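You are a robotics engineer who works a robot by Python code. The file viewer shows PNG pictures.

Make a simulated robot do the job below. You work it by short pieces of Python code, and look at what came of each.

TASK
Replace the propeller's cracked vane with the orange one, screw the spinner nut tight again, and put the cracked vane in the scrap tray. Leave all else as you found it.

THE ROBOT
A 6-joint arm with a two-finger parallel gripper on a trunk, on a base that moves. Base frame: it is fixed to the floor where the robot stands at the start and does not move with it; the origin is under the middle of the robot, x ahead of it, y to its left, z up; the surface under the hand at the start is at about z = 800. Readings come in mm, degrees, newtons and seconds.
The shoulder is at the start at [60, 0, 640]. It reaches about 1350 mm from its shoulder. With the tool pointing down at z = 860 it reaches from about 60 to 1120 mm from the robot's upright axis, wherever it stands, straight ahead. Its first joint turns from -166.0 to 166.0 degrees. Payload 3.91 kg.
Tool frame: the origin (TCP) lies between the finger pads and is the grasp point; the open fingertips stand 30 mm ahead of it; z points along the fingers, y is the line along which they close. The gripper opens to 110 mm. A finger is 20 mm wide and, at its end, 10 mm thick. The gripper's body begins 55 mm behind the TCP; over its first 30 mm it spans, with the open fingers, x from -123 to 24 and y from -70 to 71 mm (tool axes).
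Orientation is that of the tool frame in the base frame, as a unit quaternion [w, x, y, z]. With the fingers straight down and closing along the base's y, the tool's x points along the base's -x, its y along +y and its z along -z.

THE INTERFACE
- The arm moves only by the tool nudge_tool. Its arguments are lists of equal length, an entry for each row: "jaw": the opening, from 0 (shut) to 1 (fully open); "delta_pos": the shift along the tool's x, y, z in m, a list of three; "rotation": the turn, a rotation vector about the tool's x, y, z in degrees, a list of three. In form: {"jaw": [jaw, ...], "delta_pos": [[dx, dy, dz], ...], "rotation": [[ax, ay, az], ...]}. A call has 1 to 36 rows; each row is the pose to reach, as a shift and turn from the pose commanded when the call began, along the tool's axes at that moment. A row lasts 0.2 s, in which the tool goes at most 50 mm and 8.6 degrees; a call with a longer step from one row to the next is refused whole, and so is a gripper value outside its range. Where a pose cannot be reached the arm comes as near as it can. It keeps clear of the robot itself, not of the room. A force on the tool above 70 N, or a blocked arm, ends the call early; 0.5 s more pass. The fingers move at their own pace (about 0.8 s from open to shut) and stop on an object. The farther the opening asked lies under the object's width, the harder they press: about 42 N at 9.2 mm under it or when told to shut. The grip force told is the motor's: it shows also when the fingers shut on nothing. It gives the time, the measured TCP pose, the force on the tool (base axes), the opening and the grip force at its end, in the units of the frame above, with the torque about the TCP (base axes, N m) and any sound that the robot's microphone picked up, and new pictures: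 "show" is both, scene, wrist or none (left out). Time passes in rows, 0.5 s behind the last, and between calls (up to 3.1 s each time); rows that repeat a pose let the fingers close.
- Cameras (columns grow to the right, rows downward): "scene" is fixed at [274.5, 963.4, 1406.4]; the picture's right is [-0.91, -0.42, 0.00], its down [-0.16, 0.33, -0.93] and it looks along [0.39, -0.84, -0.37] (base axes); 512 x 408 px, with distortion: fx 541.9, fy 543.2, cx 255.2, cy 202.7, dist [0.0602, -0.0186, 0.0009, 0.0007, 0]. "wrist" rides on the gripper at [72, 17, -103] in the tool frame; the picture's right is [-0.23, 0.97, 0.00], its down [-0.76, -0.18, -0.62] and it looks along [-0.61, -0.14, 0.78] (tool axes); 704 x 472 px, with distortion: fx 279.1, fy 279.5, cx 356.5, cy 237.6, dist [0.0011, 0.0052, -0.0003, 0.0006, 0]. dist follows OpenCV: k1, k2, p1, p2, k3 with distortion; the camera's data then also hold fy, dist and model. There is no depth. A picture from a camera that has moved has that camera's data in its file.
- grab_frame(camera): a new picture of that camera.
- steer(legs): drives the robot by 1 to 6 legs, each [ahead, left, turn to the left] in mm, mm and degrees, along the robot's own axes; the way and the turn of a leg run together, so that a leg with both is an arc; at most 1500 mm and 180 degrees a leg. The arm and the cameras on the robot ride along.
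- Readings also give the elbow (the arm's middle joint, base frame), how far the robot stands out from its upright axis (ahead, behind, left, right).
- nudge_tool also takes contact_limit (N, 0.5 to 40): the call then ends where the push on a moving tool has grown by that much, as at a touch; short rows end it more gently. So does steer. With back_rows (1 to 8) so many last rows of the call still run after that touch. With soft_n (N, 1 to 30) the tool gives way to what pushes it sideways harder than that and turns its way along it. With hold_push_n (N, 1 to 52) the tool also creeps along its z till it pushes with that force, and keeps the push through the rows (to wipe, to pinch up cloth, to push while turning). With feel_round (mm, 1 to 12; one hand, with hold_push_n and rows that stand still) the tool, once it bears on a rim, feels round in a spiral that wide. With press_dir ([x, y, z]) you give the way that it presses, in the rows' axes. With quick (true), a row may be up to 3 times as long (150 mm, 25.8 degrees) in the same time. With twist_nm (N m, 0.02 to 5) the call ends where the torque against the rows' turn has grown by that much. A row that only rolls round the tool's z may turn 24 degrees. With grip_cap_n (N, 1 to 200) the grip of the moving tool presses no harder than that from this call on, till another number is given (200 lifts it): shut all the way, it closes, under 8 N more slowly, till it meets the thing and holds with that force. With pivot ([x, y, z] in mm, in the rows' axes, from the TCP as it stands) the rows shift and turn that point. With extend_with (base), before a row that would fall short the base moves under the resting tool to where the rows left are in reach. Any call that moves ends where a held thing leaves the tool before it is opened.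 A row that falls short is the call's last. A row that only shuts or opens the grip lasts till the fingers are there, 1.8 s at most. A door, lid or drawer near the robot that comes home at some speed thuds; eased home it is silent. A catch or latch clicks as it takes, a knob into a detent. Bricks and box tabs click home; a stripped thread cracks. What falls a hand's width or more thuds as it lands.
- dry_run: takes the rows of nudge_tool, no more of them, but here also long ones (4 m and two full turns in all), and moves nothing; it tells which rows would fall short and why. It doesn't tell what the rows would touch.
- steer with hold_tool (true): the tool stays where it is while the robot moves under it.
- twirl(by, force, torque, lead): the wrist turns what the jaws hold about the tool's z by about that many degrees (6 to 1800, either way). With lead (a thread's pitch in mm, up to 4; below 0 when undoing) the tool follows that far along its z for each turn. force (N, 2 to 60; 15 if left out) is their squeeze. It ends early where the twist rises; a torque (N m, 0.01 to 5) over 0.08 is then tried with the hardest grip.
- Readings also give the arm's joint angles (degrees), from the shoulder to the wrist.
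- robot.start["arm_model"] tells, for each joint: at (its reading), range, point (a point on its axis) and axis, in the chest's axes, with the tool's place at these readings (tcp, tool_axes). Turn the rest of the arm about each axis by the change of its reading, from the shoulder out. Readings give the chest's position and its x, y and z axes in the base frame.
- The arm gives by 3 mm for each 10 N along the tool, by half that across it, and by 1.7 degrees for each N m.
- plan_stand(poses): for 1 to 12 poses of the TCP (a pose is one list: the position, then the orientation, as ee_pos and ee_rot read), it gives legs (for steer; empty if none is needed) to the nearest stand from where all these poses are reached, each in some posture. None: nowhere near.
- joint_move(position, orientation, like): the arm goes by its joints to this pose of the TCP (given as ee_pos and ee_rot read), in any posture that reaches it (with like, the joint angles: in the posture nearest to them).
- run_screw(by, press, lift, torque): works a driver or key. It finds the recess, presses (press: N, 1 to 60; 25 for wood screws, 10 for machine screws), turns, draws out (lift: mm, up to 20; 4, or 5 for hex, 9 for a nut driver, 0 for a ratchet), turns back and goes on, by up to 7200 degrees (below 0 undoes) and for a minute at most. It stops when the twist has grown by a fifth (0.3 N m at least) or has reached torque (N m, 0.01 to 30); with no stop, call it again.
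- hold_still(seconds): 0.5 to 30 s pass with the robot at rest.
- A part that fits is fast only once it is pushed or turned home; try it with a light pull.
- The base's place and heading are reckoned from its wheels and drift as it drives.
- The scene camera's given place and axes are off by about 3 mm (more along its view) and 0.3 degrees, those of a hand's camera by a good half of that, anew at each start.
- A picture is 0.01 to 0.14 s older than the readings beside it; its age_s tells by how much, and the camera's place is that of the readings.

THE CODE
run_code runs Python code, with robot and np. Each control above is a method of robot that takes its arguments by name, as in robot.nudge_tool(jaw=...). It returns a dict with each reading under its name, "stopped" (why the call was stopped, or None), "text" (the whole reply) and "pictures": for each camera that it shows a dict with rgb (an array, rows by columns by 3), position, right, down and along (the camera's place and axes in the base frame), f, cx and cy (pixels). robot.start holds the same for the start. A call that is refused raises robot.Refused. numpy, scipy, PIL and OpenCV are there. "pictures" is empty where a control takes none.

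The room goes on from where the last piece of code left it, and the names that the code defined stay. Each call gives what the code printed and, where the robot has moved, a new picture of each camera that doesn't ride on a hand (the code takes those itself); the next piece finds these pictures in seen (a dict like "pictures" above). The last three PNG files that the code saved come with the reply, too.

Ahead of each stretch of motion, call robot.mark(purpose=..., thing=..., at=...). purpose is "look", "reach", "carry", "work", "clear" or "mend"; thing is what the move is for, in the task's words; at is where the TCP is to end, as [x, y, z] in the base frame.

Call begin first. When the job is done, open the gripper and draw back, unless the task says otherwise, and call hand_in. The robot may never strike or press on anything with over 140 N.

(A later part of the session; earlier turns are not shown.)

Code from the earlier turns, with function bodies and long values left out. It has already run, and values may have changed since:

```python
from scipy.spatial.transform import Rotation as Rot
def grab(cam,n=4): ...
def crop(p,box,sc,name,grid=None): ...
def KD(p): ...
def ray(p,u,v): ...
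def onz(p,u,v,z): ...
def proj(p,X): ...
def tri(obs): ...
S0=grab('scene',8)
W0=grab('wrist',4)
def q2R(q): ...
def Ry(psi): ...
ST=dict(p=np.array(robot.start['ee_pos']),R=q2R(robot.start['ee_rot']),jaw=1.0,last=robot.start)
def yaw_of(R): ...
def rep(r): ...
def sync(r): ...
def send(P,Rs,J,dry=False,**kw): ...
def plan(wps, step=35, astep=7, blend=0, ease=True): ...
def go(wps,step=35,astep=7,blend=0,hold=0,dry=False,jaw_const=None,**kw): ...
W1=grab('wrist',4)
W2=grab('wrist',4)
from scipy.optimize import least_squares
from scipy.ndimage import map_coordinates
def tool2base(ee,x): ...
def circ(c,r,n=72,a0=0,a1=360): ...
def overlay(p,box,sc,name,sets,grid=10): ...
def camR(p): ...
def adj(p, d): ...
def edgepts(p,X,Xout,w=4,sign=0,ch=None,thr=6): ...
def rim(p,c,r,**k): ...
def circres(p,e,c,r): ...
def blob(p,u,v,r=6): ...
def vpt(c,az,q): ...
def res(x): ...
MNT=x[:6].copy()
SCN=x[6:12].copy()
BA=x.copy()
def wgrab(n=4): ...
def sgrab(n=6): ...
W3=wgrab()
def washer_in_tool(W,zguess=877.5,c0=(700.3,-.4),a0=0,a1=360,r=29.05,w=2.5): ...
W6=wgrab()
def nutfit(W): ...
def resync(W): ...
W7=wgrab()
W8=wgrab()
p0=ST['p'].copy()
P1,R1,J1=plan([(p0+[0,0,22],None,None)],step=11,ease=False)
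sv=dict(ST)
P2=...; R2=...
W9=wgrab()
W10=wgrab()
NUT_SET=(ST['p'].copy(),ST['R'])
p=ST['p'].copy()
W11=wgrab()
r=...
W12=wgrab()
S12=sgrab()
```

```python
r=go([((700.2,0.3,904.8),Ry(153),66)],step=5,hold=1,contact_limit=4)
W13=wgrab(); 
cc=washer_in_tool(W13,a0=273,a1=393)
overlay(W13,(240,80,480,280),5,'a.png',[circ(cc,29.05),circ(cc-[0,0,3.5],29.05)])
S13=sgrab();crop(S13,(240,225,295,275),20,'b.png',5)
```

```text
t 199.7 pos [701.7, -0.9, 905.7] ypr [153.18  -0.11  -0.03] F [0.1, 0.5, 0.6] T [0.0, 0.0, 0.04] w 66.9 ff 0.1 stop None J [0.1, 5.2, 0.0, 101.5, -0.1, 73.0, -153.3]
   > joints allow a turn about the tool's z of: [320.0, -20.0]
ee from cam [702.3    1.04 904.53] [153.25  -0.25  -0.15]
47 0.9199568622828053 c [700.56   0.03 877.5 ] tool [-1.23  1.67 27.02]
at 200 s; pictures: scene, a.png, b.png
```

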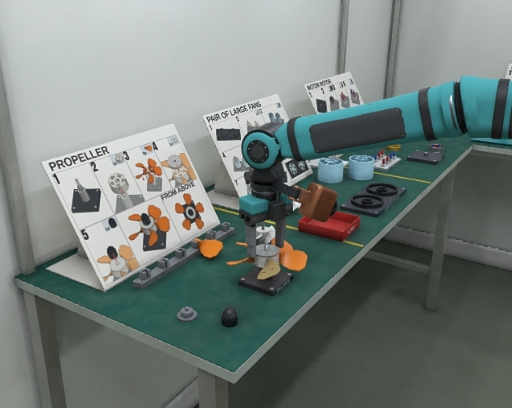

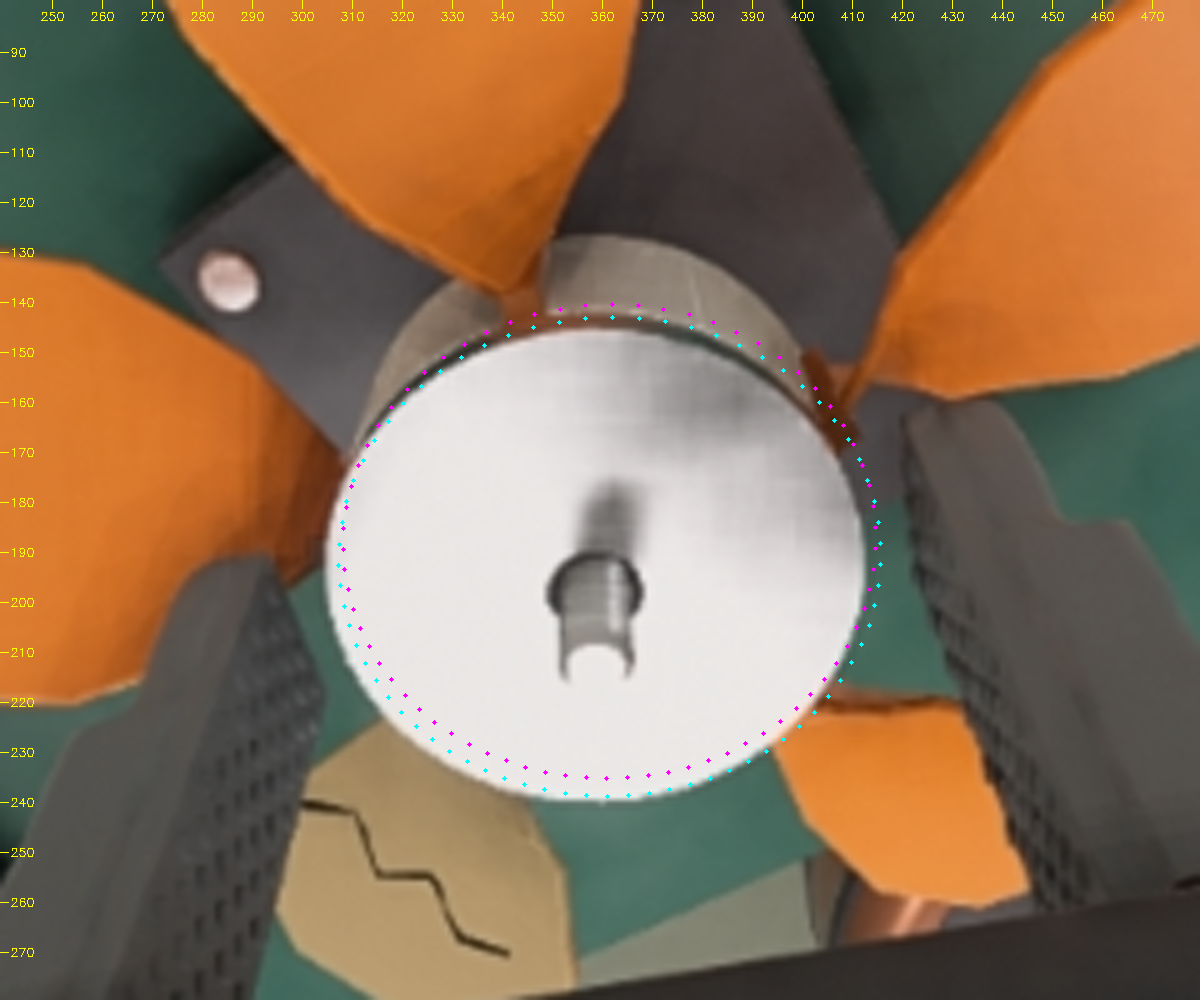

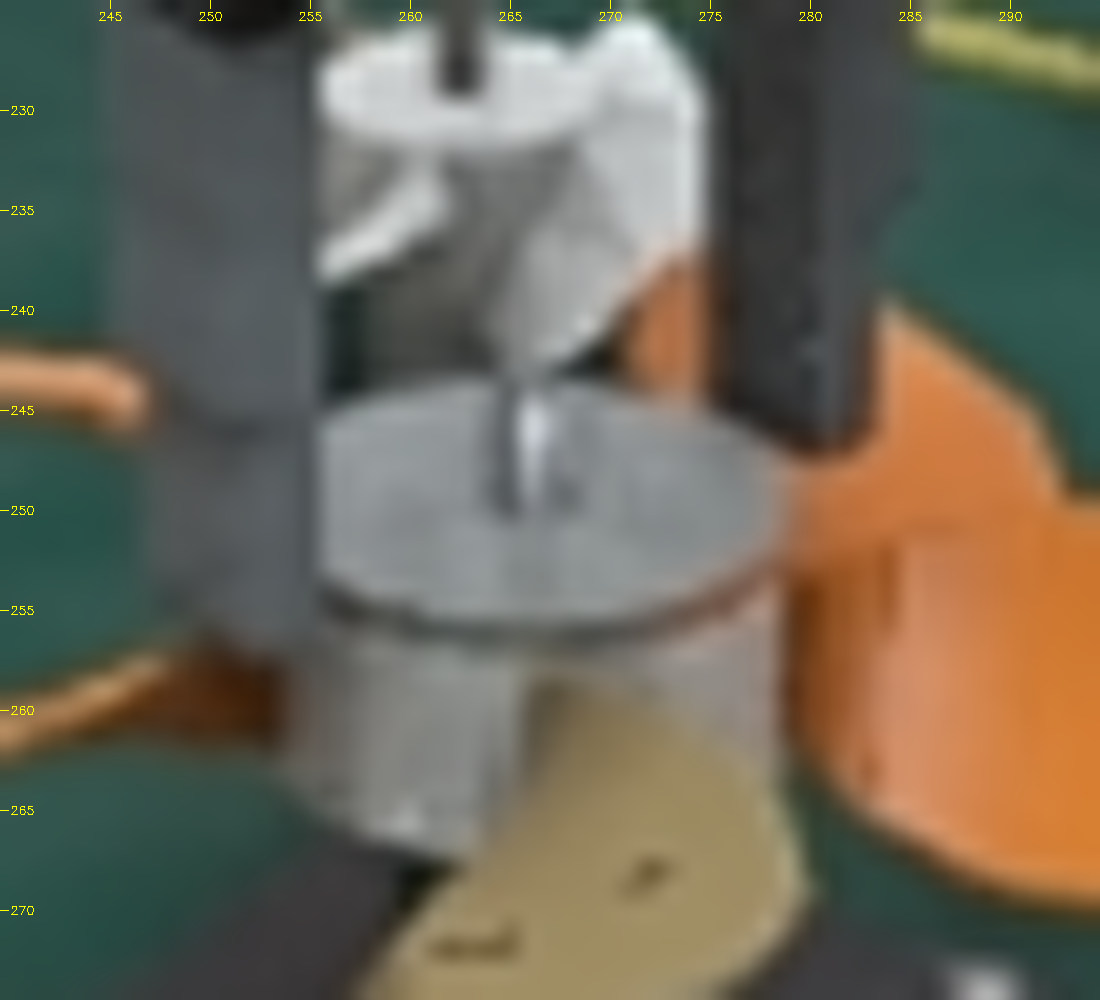

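```python
def fitrim(W,c,r,a0=0,a1=360,free='xy',ws=(5,2.5,1.5),sign=-1,ch=(0,.3,.7),thr=6,verbose=True):
    c=np.array(c,float)
    for w in ws:
        e=edgepts(W,circ(c,r,90,a0,a1),circ(c,r+1,90,a0,a1),w=w,sign=sign,ch=ch,thr=thr)
        if free=='xy':
            s=least_squares(lambda x:circres(W,e,(x[0],x[1],c[2]),r),c[:2],loss='cauchy',f_scale=.3); c[:2]=s.x
        elif free=='xyz':
            s=least_squares(lambda x:circres(W,e,x,r),c,loss='cauchy',f_scale=.3); c=s.x
        else:
            s=least_squares(lambda x:circres(W,e,(x[0],x[1],c[2]),x[2]),np.r_[c[:2],r],loss='cauchy',f_scale=.3); c[:2]=s.x[:2]; r=s.x[2]
    if verbose: print(len(e),round(np.median(abs(s.fun)),2),'c',c,'r',round(r,2),'tool',W['ee'][1].inv().apply(c-W['ee'][0]) if 'ee' in W else '')
    return c,r,e
for W in (W12,W13):
    fitrim(W,(700.5,1,877.5),29.05); fitrim(W,(700.5,1,877.5),29.05,free='xyz')
W2a=adj(W2,MNT);W1a=adj(W1,MNT);W0a=adj(W0,MNT)
for W in (W0a,W1a,W2a): fitrim(W,(700.3,0,877.5),29.05,free='xyr',ws=(2.5,1.5))
for W in (W3,W6,W7,W12,W13): fitrim(W,(700.3,.7,877.5),29.05,free='xyr',ws=(3,1.5))
# stand
for W in (W9,W10,W11):
    fitrim(W,(787,189,802),21,free='xyr',ws=(5,2)); 
```

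```text
90 0.31 c [700.16   1.45 877.5 ] r 29.05 tool [-1.98 -2.09 46.87]
90 0.1 c [699.83   1.75 876.5 ] r 29.05 tool [-2.41 -2.21 47.87]
90 0.2 c [700.76   1.93 877.5 ] r 29.05 tool [-1.91 -0.12 27.02]
90 0.11 c [700.59   2.07 877.03] r 29.05 tool [-2.13 -0.17 27.49]
71 0.09 c [700.19  -0.74 877.5 ] r 29.0 tool 
80 0.08 c [699.91  -0.53 877.5 ] r 29.06 tool 
89 0.09 c [700.69  -0.31 877.5 ] r 29.0 tool [-2.05  1.75 84.71]
53 0.09 c [700.     0.78 877.5 ] r 28.93 tool [ 0.62 -0.41 34.17]
67 0.09 c [700.     0.43 877.5 ] r 29.07 tool [-0.25  0.52 40.85]
58 0.07 c [700.18   0.43 877.5 ] r 28.85 tool [-0.03 -0.2  40.83]
90 0.1 c [700.22   1.41 877.5 ] r 28.86 tool [-1.91 -2.08 46.87]
90 0.11 c [700.8   1.9 877.5] r 28.94 tool [-1.86 -0.11 27.02]
90 0.08 c [785.16 190.58 802.  ] r 19.96 tool [ 63.78 -60.28  41.16]
90 0.07 c [785.31 191.47 802.  ] r 19.93 tool [ 65.86 -58.3   33.67]
90 0.06 c [785.54 191.26 802.  ] r 19.93 tool [ 65.73 -57.22  55.23]
at 200 s; pictures: none, as the robot has not moved
```

```python
p=ST['p']+[-1.7,.9,-.6]
r=send([p]*7,[ST['R']]*7,[66/110,64/110,0,0,0,0,0],grip_cap_n=20)
W14=wgrab(); fitrim(W14,(700.5,1.5,877.2),29.0,free='xyz')
crop(W14,(240,80,480,280),5,'a.png',10)
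```

```text
t 202.0 pos [699.2, -0.4, 905.2] ypr [153.18   0.03  -0.11] F [0.2, 0.7, 1.4] T [0.0, -0.02, 0.0] w 55.9 ff 20.6 stop None J [0.0, 5.1, 0.0, 101.7, -0.1, 73.1, -153.2]
   > mean force: [0.3, -0.03, 0.54]
   > joints allow a turn about the tool's z of: [320.0, -20.0]
ee from cam [699.37   1.32 903.5 ] [153.25  -0.07  -0.15]
84 0.11 c [698.64   1.47 876.61] r 29.0 tool [-0.77  0.15 26.89]
at 202 s; pictures: scene, a.png
```

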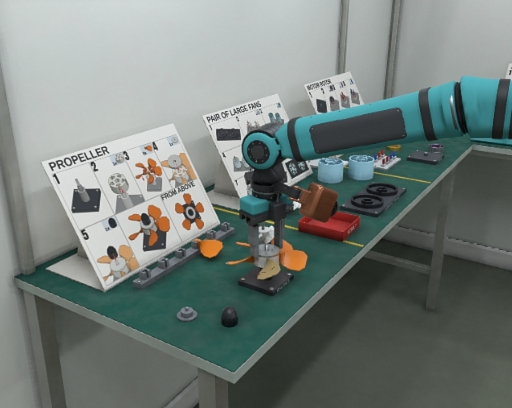

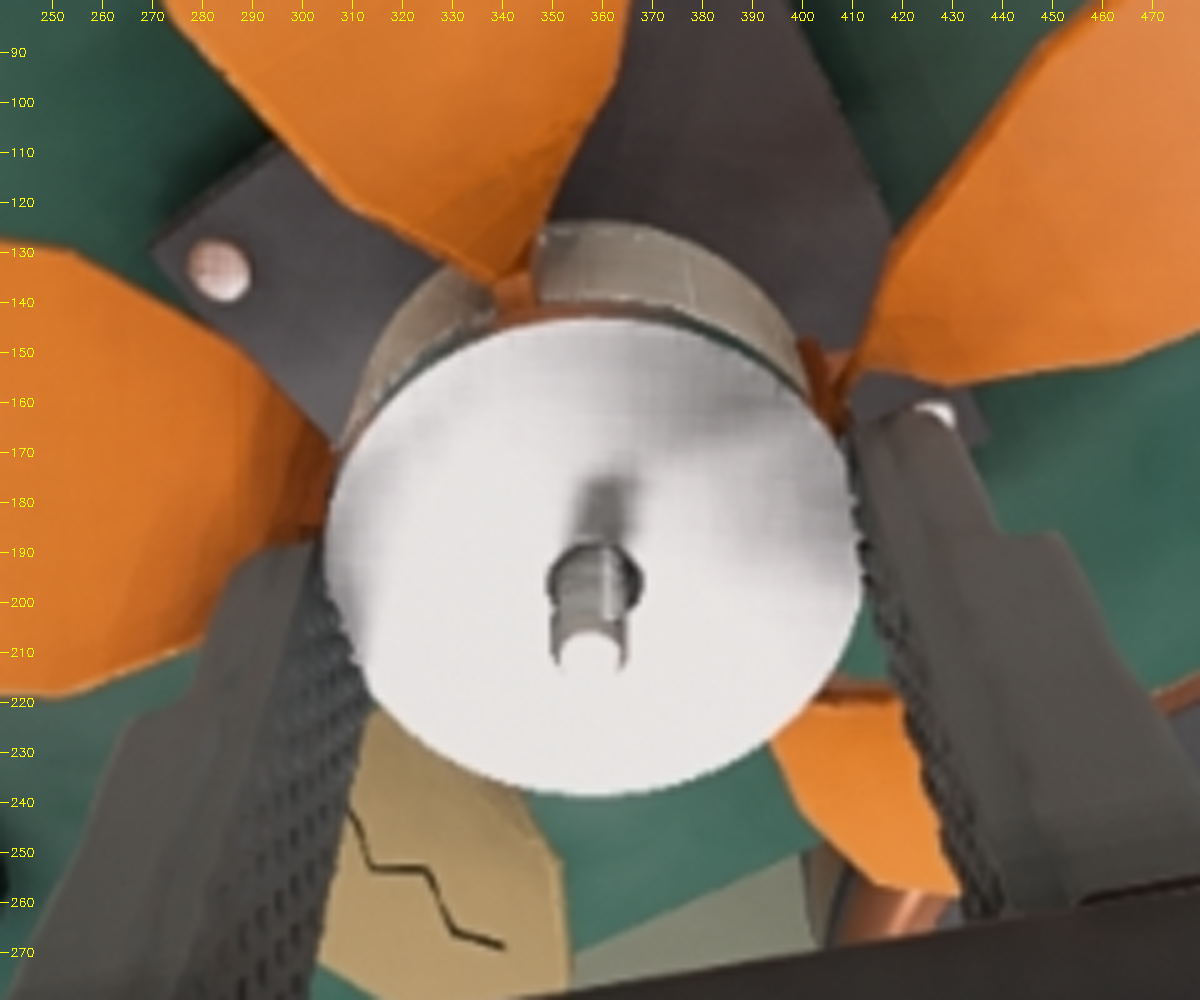

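```python
print('pin',tri([(W1a,620.5,152.5),(W2a,572.7,171.5),(W9,186.5,96),(W10,178,94.2),(W11,203.8,83.3)]))
for W in (W9,W10,W11): fitrim(W,(785.3,191,812),12,free='xyr',ws=(3,1.5),sign=0,thr=3)
robot.mark(purpose='carry',thing='disc under the spinner nut',at=[785,190,843])
p=ST['p'].copy(); WASH_OFF=(p.copy(),ST['R'])
r=send([p+[0.3,0.2,z] for z in (2,6,11,16,21,26)],[ST['R']]*6,[0]*6,contact_limit=5)
W15=wgrab(); fitrim(W15,tool2base(W15['ee'],[-.8,.1,26.9]),29.0,free='xyz')
crop(W15,(240,80,480,280),5,'a.png',10)
S15=sgrab();crop(S15,(240,220,295,275),18,'b.png',5)
```

```text
pin (array([785.44, 188.84, 819.42]), [array([ 2.3, -0.8]), array([ 1., -1.]), array([-1.8, -1.4]), array([ 0.2, -3.7]), array([ 1. , -2.6])])
90 0.13 c [784.97 190.3  812.  ] r 11.76 tool [ 63.81 -59.96  31.16]
90 0.13 c [785.13 191.21 812.  ] r 11.75 tool [ 65.87 -57.98  23.67]
90 0.1 c [785.34 191.05 812.  ] r 11.74 tool [ 65.72 -56.91  45.23]
t 203.7 pos [699.4, -0.6, 929.5] ypr [153.18   0.03  -0.11] F [0.5, 0.0, 0.2] T [0.02, 0.04, 0.01] w 55.9 ff 20.7 stop None J [0.1, 4.6, 0.0, 99.7, -0.1, 75.6, -153.3]
   > joints allow a turn about the tool's z of: [320.0, -20.0]
ee from cam [698.99   0.17 927.75] [153.16  -0.14  -0.13]
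84 0.12 c [698.27   0.35 900.79] r 29.0 tool [-0.81  0.13 26.96]
at 204 s; pictures: scene, a.png, b.png
```

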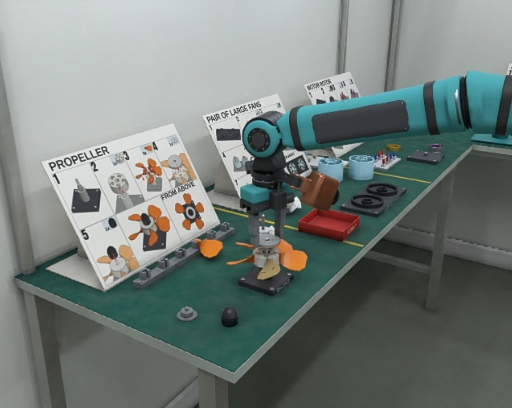

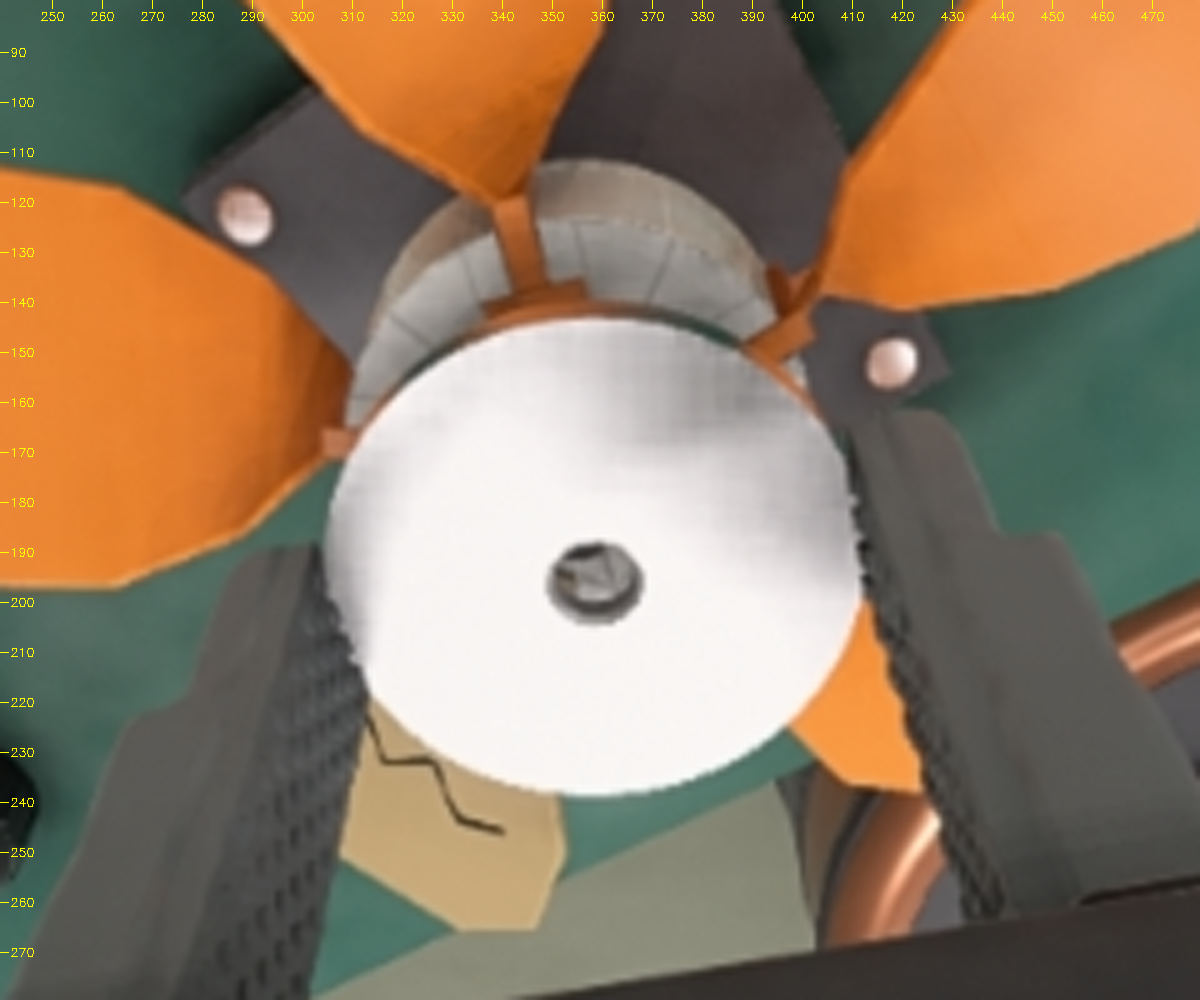

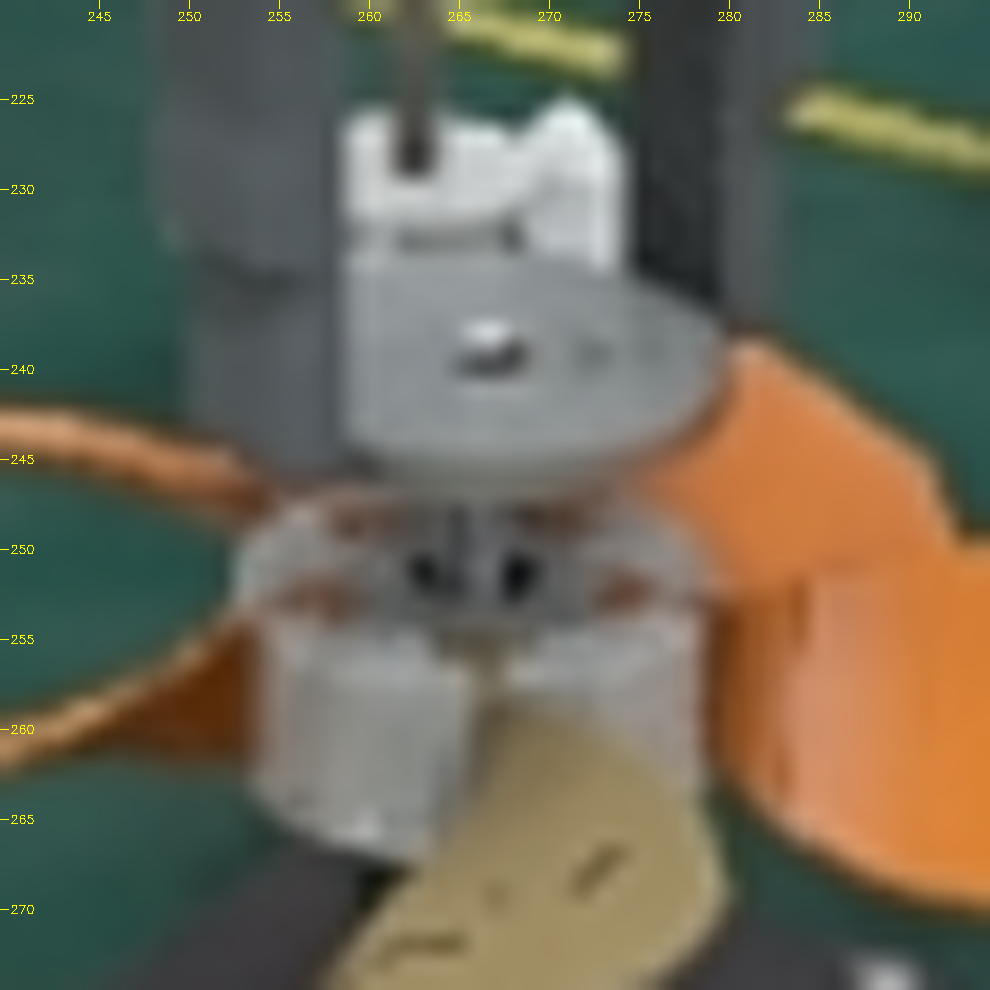

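```python
r=go([((705,10,942),None,None),((786,190,935),None,None),((786,190.3,915),None,None)],step=22,blend=1.0,hold=2,jaw_const=0)
W16=wgrab(); fitrim(W16,tool2base(W16['ee'],[-.8,.1,26.9]),29.0,free='xyz')
cs,_,e=fitrim(W16,(785.5,190.5,802),19.95,a0=333-70,a1=333+70,ws=(4,2,1.5))
overlay(W16,(260,80,460,250),6,'a.png',[circ(cs,19.95),circ(cs+[0,0,10],11.75)])
```

```text
t 207.2 pos [786.0, 189.2, 914.7] ypr [153.18   0.03  -0.11] F [-0.2, -0.4, -0.5] T [0.01, -0.02, 0.03] w 55.9 ff 20.1 stop None J [-14.6, 15.3, 0.0, 87.5, -0.1, 77.0, -138.6]
   > mean force: [0.25, 0.16, -0.48]
   > joints allow a turn about the tool's z of: [310.0, -30.0]
ee from cam [785.15 191.51 913.31] [153.34  -0.05  -0.17]
83 0.11 c [784.44 191.64 886.46] r 29.0 tool [-0.75  0.14 26.85]
90 0.09 c [785.8  192.93 802.  ] r 19.95 tool [ -0.29  -1.82 111.31]
at 207 s; pictures: scene, a.png
```

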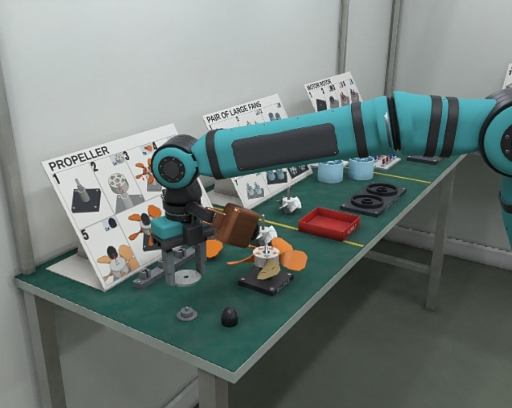

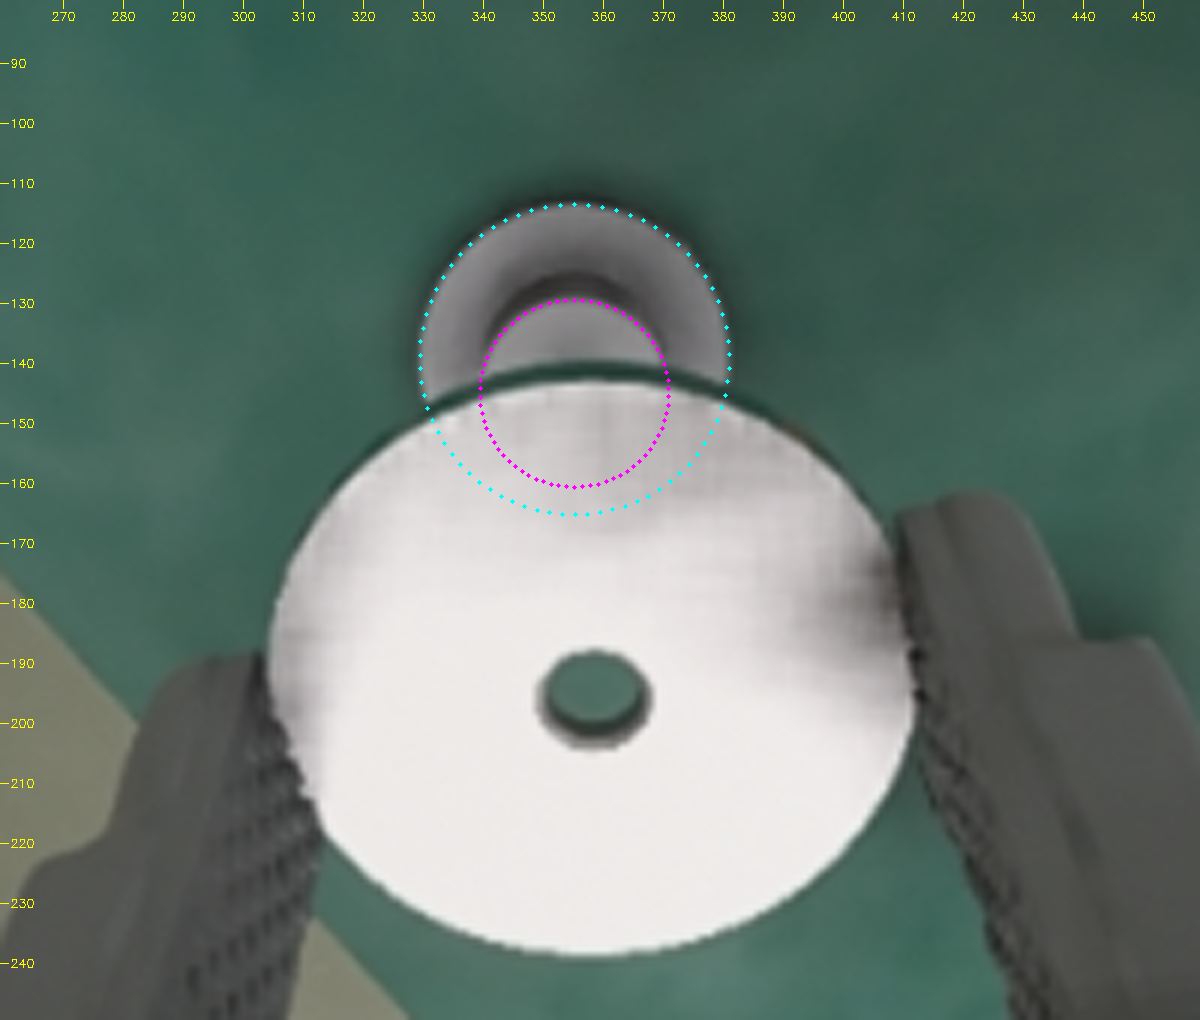

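```python
r=go([((787.2,191.2,880),None,None),((787.2,191.2,854.5),None,None)],step=14,hold=1,jaw_const=0)
W17=wgrab(); cw,_,_=fitrim(W17,tool2base(W17['ee'],[-.8,.1,26.9]),29.0,free='xyz')
overlay(W17,(335,175,385,220),20,'a.png',[circ((cw[0],cw[1],818.5),3.2,24),circ(cw,5,24)],5)
```

```text
t 208.8 pos [787.2, 190.2, 855.0] ypr [153.18   0.03  -0.11] F [-0.7, 0.5, 0.0] T [-0.02, -0.01, -0.04] w 55.9 ff 19.9 stop None J [-14.7, 16.6, 0.0, 92.0, -0.1, 71.3, -138.4]
   > joints allow a turn about the tool's z of: [310.0, -30.0]
ee from cam [787.46 192.87 854.09] [153.23  -0.05  -0.19]
83 0.11 c [786.77 192.97 827.28] r 29.0 tool [-0.71  0.16 26.81]
at 209 s; pictures: scene, a.png
```

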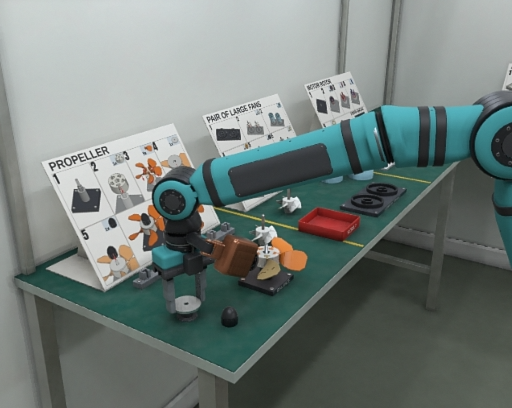

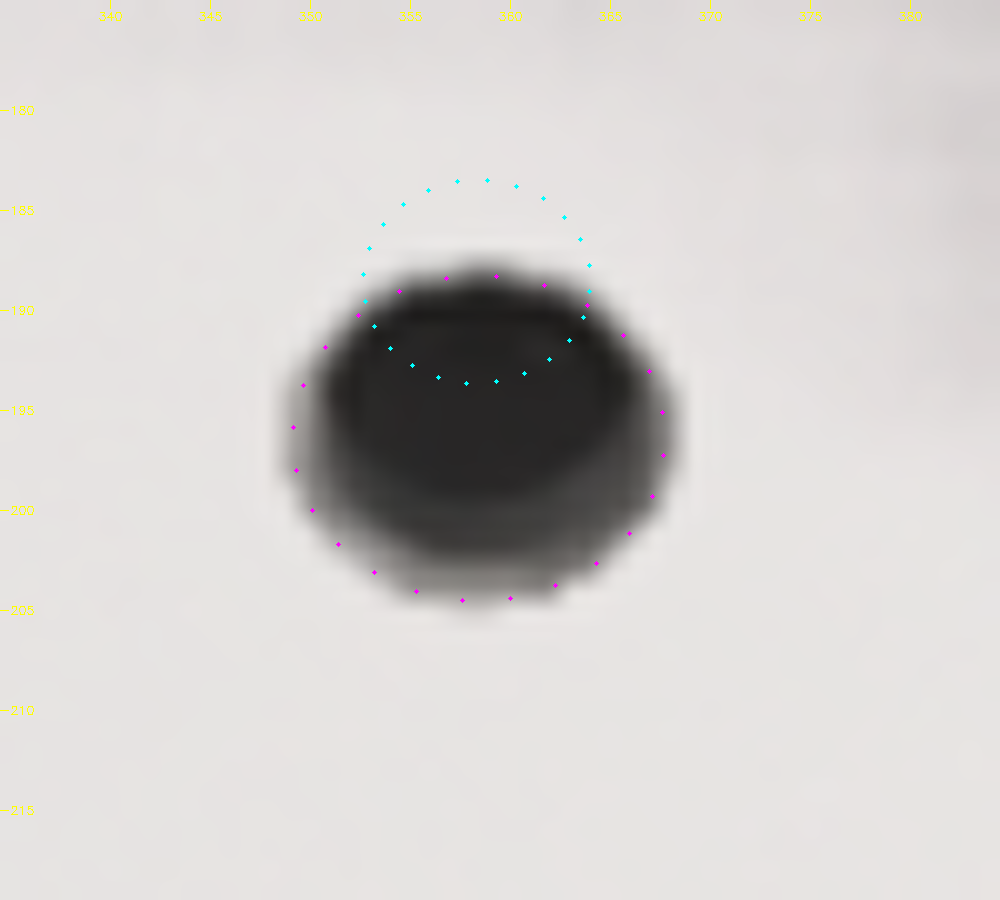

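```python
p=ST['p']+[-.6,-.3,0]
r=send([p-[0,0,z] for z in (2,4,6,8,9.5,11,12,13,14,15)],[ST['R']]*10,[0]*10,contact_limit=2.5)
W18=wgrab(); cw,_,_=fitrim(W18,tool2base(W18['ee'],[-.8,.1,26.9]),29.0,free='xyz')
overlay(W18,(335,175,385,220),20,'a.png',[circ((cw[0],cw[1],818.5),3.2,24),circ(cw,5,24)],5)
```

```text
t 210.8 pos [787.2, 189.3, 844.8] ypr [153.18   0.14  -0.08] F [0.1, 0.2, 0.1] T [-0.01, -0.06, 0.02] w 55.9 ff 20.0 stop stopped in row 8: the force on the tool changed by as much as was asked; the commanded pose now lies on the row's line, as far along as the tool got J [-14.7, 16.8, 0.0, 92.8, -0.1, 70.2, -138.5]
   > joints allow a turn about the tool's z of: [310.0, -30.0]
   > stopped in row 8: the force on the tool changed by as much as was asked; the commanded pose now lies on the row's line, as far along as the tool got
ee from cam [786.93 190.27 843.91] [153.25   0.06  -0.18]
82 0.1 c [786.2  190.34 817.24] r 29.0 tool [-0.69  0.18 26.67]
at 211 s; pictures: scene, a.png
```

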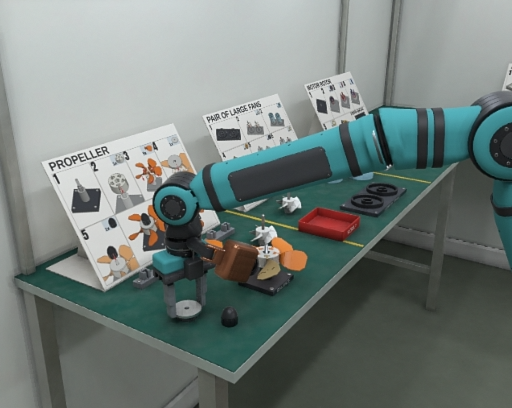

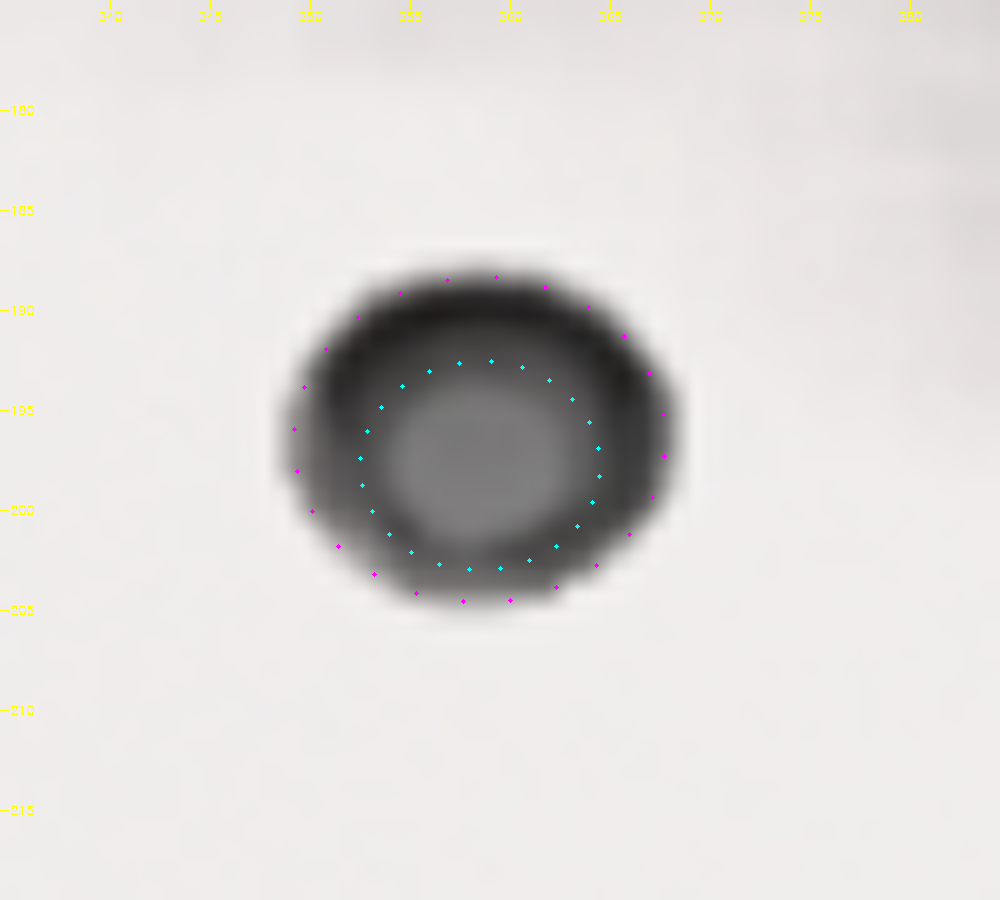

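```python
resync(W18); WASH_SET=(ST['p'].copy(),ST['R']); print(WASH_SET[0])
from scipy.spatial import ConvexHull
def vane_pts(m):
    # m: 4 stations x (r, halfchord, pitch, zc), thickness ; frame: x radial, y ccw, z up (0 at hub top)
    S=np.reshape(m[:16],(4,4)); h=m[16]; out=[]
    for r,c,ph,z in S:
        a=np.radians(ph); ec=np.array([0,np.cos(a),np.sin(a)]); n=np.array([0,-np.sin(a),np.cos(a)]); o=np.array([r,0,z])
        out.append([o+s*c*ec+t*h/2*n for s in(-1,1) for t in(-1,1)])
    return np.array(out)
def xf(T,X): return T[0]+T[1].apply(np.reshape(X,(-1,3)))
def hulls(W,T,VP):
    uv=proj(W,xf(T,VP)).reshape(len(VP),4,2); return [np.r_[uv[i],uv[i+1]] for i in range(len(VP)-1)]
def sdist(H,e):
    d=[]
    for h in H:
        E=ConvexHull(h).equations; d.append((e@E[:,:2].T+E[:,2]).max(1))
    return np.min(d,0)
def sil_edges(W,T,VP,w=3,sp=3.0,vmax=None):
    H=hulls(W,T,VP); im=W['rgb'].astype(float); g=im[:,:,0]; out=[]
    last=proj(W,xf(T,VP[-1]))
    for hi,h in enumerate(H):
        ch=ConvexHull(h)
        for (i,j),E in zip(ch.simplices,ch.equations):
            if hi==len(H)-1 and i>=4 and j>=4: continue
            L=np.linalg.norm(h[i]-h[j]); n=E[:2]
            if L<6: continue
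            for t in np.arange(2,L-2,sp):
                a=h[i]+(h[j]-h[i])*t/L
                if sdist(H,(a+n*.7)[None])[0]<.3: continue
                if not(6<a[0]<g.shape[1]-7 and 6<a[1]<g.shape[0]-7): continue
                s=np.arange(-w-2,w+2.01,.1); q=a+s[:,None]*n
                v=map_coordinates(g,[q[:,1],q[:,0]],order=1); d=-np.gradient(map_coordinates(GS(W),[q[:,1],q[:,0]],order=3,prefilter=False),s)
                k=20+d[20:-20].argmax()
                if k in(20,len(s)-21) or d[k]<20: continue
                ci=im[int(round(q[k-20,1])),int(round(q[k-20,0]))]; co=im[int(round(q[k+20,1])),int(round(q[k+20,0]))]
                if ci[0]-ci[2]>45 and co[0]<115 and co[0]-co[2]<25: out.append(q[k])
    return np.array(out).reshape(-1,2)
from scipy.ndimage import spline_filter
def GS(W):
    if '_gs' not in W: W['_gs']=spline_filter(W['rgb'][:,:,0].astype(float),3)
    return W['_gs']
HZ=873.3
V=BA[38:62].reshape(2,4,3)
m0=np.r_[np.array([[V[:,i,0].mean(),np.linalg.norm(V[1,i,1:]-V[0,i,1:])/2-.3,np.degrees(np.arctan2(*(V[1,i,1:]-V[0,i,1:])[::-1])),V[:,i,2].mean()-HZ] for i in range(4)]).ravel(),2.5]
def Tv(c,az): return (np.array([c[0],c[1],HZ]),Rot.from_euler('z',az,degrees=True))
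VW=[W0a,W1a,W2a,W3,W6,W7,W12,W13]
CW=[fitrim(W,(700.3,.5,877.3),29.0,ws=(4,2,1.5),verbose=False) for W in VW]
m=m0.copy(); az=np.full(5,117.1)+72*np.arange(5); per=np.zeros((len(VW),3))
for it,w in enumerate((3.5,2,1.5)):
    VP=vane_pts(m); ED={(i,k):sil_edges(W,(Tv(CW[i][0],az[k]+per[i,0])[0]+[0,0,per[i,1]],Tv(CW[i][0],az[k]+per[i,0])[1]),VP,w=w,sp=5) for i,W in enumerate(VW) for k in range(5)}
    def rs(x):
        VP=vane_pts(x[:17]); a=x[17:22]; pe=x[22:].reshape(-1,3); o=[pe[:,0]/.15*.3,pe[:,1]/.3*.3,pe[:,2]]
        for (i,k),e in ED.items():
            if len(e): T=Tv(CW[i][0],a[k]+pe[i,0]); o.append(sdist(hulls(VW[i],(T[0]+[0,0,pe[i,1]],T[1]),VP),e))
        return np.concatenate(o)
    s=least_squares(rs,np.r_[m,az,per.ravel()],loss='soft_l1',f_scale=.3,max_nfev=12); m=s.x[:17];az=s.x[17:22];per=s.x[22:].reshape(-1,3)
    print(len(s.fun),np.median(abs(s.fun)))
print(m[:16].reshape(4,4),m[16],az-72*np.arange(5)); VM=m.copy(); VP=vane_pts(VM); AZ=az.copy()
overlay(W2a,(230,0,490,260),5,'a.png',[xf(Tv(CW[2][0],az[k]),VP) for k in range(5)],20)
```

```text
[787.06 189.78 844.35]
1106 0.18465738586358782
1144 0.17497759388993472
1128 0.1891361628854149
[[ 87.96  15.19  23.18 -12.77]
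 [ 78.03  26.09  23.95 -12.66]
 [ 60.19  25.03  29.55 -12.  ]
 [ 43.14  17.68  41.78 -11.48]] 1.4681368234056076 [118.07 118.09 118.14 118.07 118.14]
at 211 s; pictures: a.png
```

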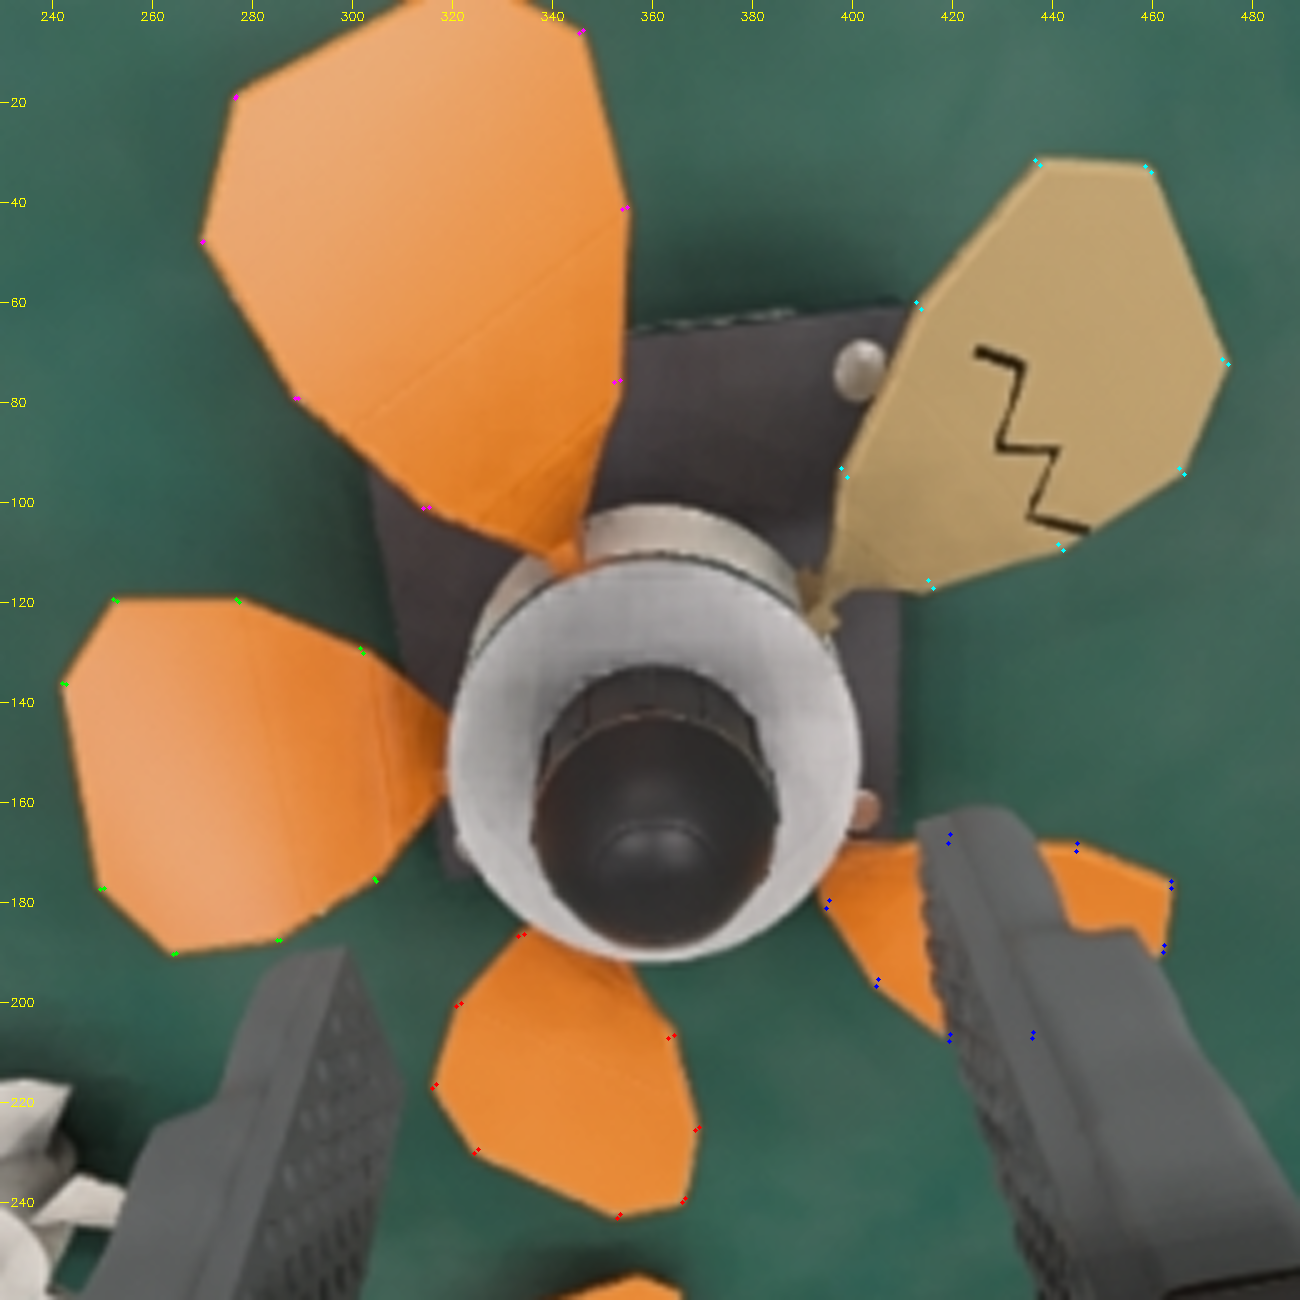

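```python
S0a=adj(S0,SCN)
def Tfrom(x): return (np.array(x[:3]),Rot.from_euler('ZYX',x[3:6],degrees=True))
def fitvane(views,x0,prior=(50,50,50,20,1,1),ws=(4,2,1.5),sp=2.5):
    x=np.array(x0,float)
    for w in ws:
        E=[sil_edges(W,Tfrom(x),VP,w=w,sp=sp) for W in views]
        def rs(y): return np.concatenate([(y-x0)/np.array(prior)*.5]+[sdist(hulls(W,Tfrom(y),VP),e) for W,e in zip(views,E) if len(e)])
        s=least_squares(rs,x,loss='soft_l1',f_scale=.3); x=s.x
    print([len(e) for e in E],round(np.median(abs(s.fun)),2),x); return x
obs=[(W1a,0,0,425.5,228),(W1a,1,0,431.7,231.5),(W1a,0,2,406,234),(W1a,1,2,399.3,243),(W1a,2,2,400.8,255),(W2a,0,0,357.5,254.5),(W2a,1,0,366,257.5),(W2a,0,2,333,263),(W2a,1,2,326.5,272),(S0a,1,0,209.5,257),(S0a,0,0,215,254.5),(S0a,0,2,222.5,246),(S0a,1,2,221.5,241.5)]
s=least_squares(lambda x:np.concatenate([proj(W,xf(Tfrom(np.r_[x,0,0]),VP[i,j:j+2].mean(0)))[0]-[u,v] for W,i,j,u,v in obs]),[935,-55,833,172]); print(s.x,s.fun.round(1))
xs=fitvane([W1a,W2a,S0a],np.r_[s.x,0,0],prior=(50,50,50,20,.3,.3),ws=(2.5,1.5),sp=1.5)
xs2=fitvane([W1a,W2a,S0a],xs,prior=(50,50,50,20,5,5),ws=(1.5,),sp=1.5)
print(xf(Tfrom(xs),VP[1]),xf(Tfrom(xs),VP[2]))
root=np.array([[14,-6,0],[14,6,0],[18,6,0],[18,-6,0],[31,0,0.]])
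overlay(W1a,(380,215,450,280),14,'a.png',[xf(Tfrom(xs),VP),xf(Tfrom(xs),root)])
overlay(S0a,(175,225,235,270),18,'b.png',[xf(Tfrom(xs),VP),xf(Tfrom(xs),root)])
print('rack ends',onz(S0a,138.5,281,812),onz(S0a,230,228,812),onz(W1a,328,266,812))
print('board foot',onz(S0a,104,292,800),onz(S0a,219.5,223,800), 'top', tri([(S0a,41.5,161.5),(W0a,704,400)]))
```

```text
[931.82 -63.46 833.88 171.69] [-0.1  0.3 -0.4  0.   0.6  0.9  0.4  0.1  0.5 -1.3 -0.6  0.1 -0.5  0.1
  0.5 -0.1 -0.2  0.2  0.2  0.1  0.5  0.4 -0.  -0.   0.1  0.2]
[33, 35, 12] 0.15 [932.46 -63.88 833.1  171.42   0.11  -0.49]
[32, 35, 12] 0.11 [932.54 -64.46 833.46 171.03   0.59  -0.75]
[[858.89 -28.75 809.23]
 [858.98 -28.18 810.57]
 [851.7  -76.08 830.  ]
 [851.79 -75.5  831.35]] [[876.22 -33.52 808.19]
 [876.32 -32.81 809.47]
 [869.64 -76.78 832.51]
 [869.74 -76.08 833.79]]
rack ends [940.75 136.35 812.  ] [ 890.37 -194.09  812.  ] [ 889.02 -192.96  812.  ]
board foot [992.39 188.28 800.  ] [ 944.45 -234.59  800.  ] top (array([1128.18,  161.96, 1004.63]), [array([ 9.9, 26.6]), array([29.1, 45.1])])
at 211 s; pictures: a.png, b.png
```

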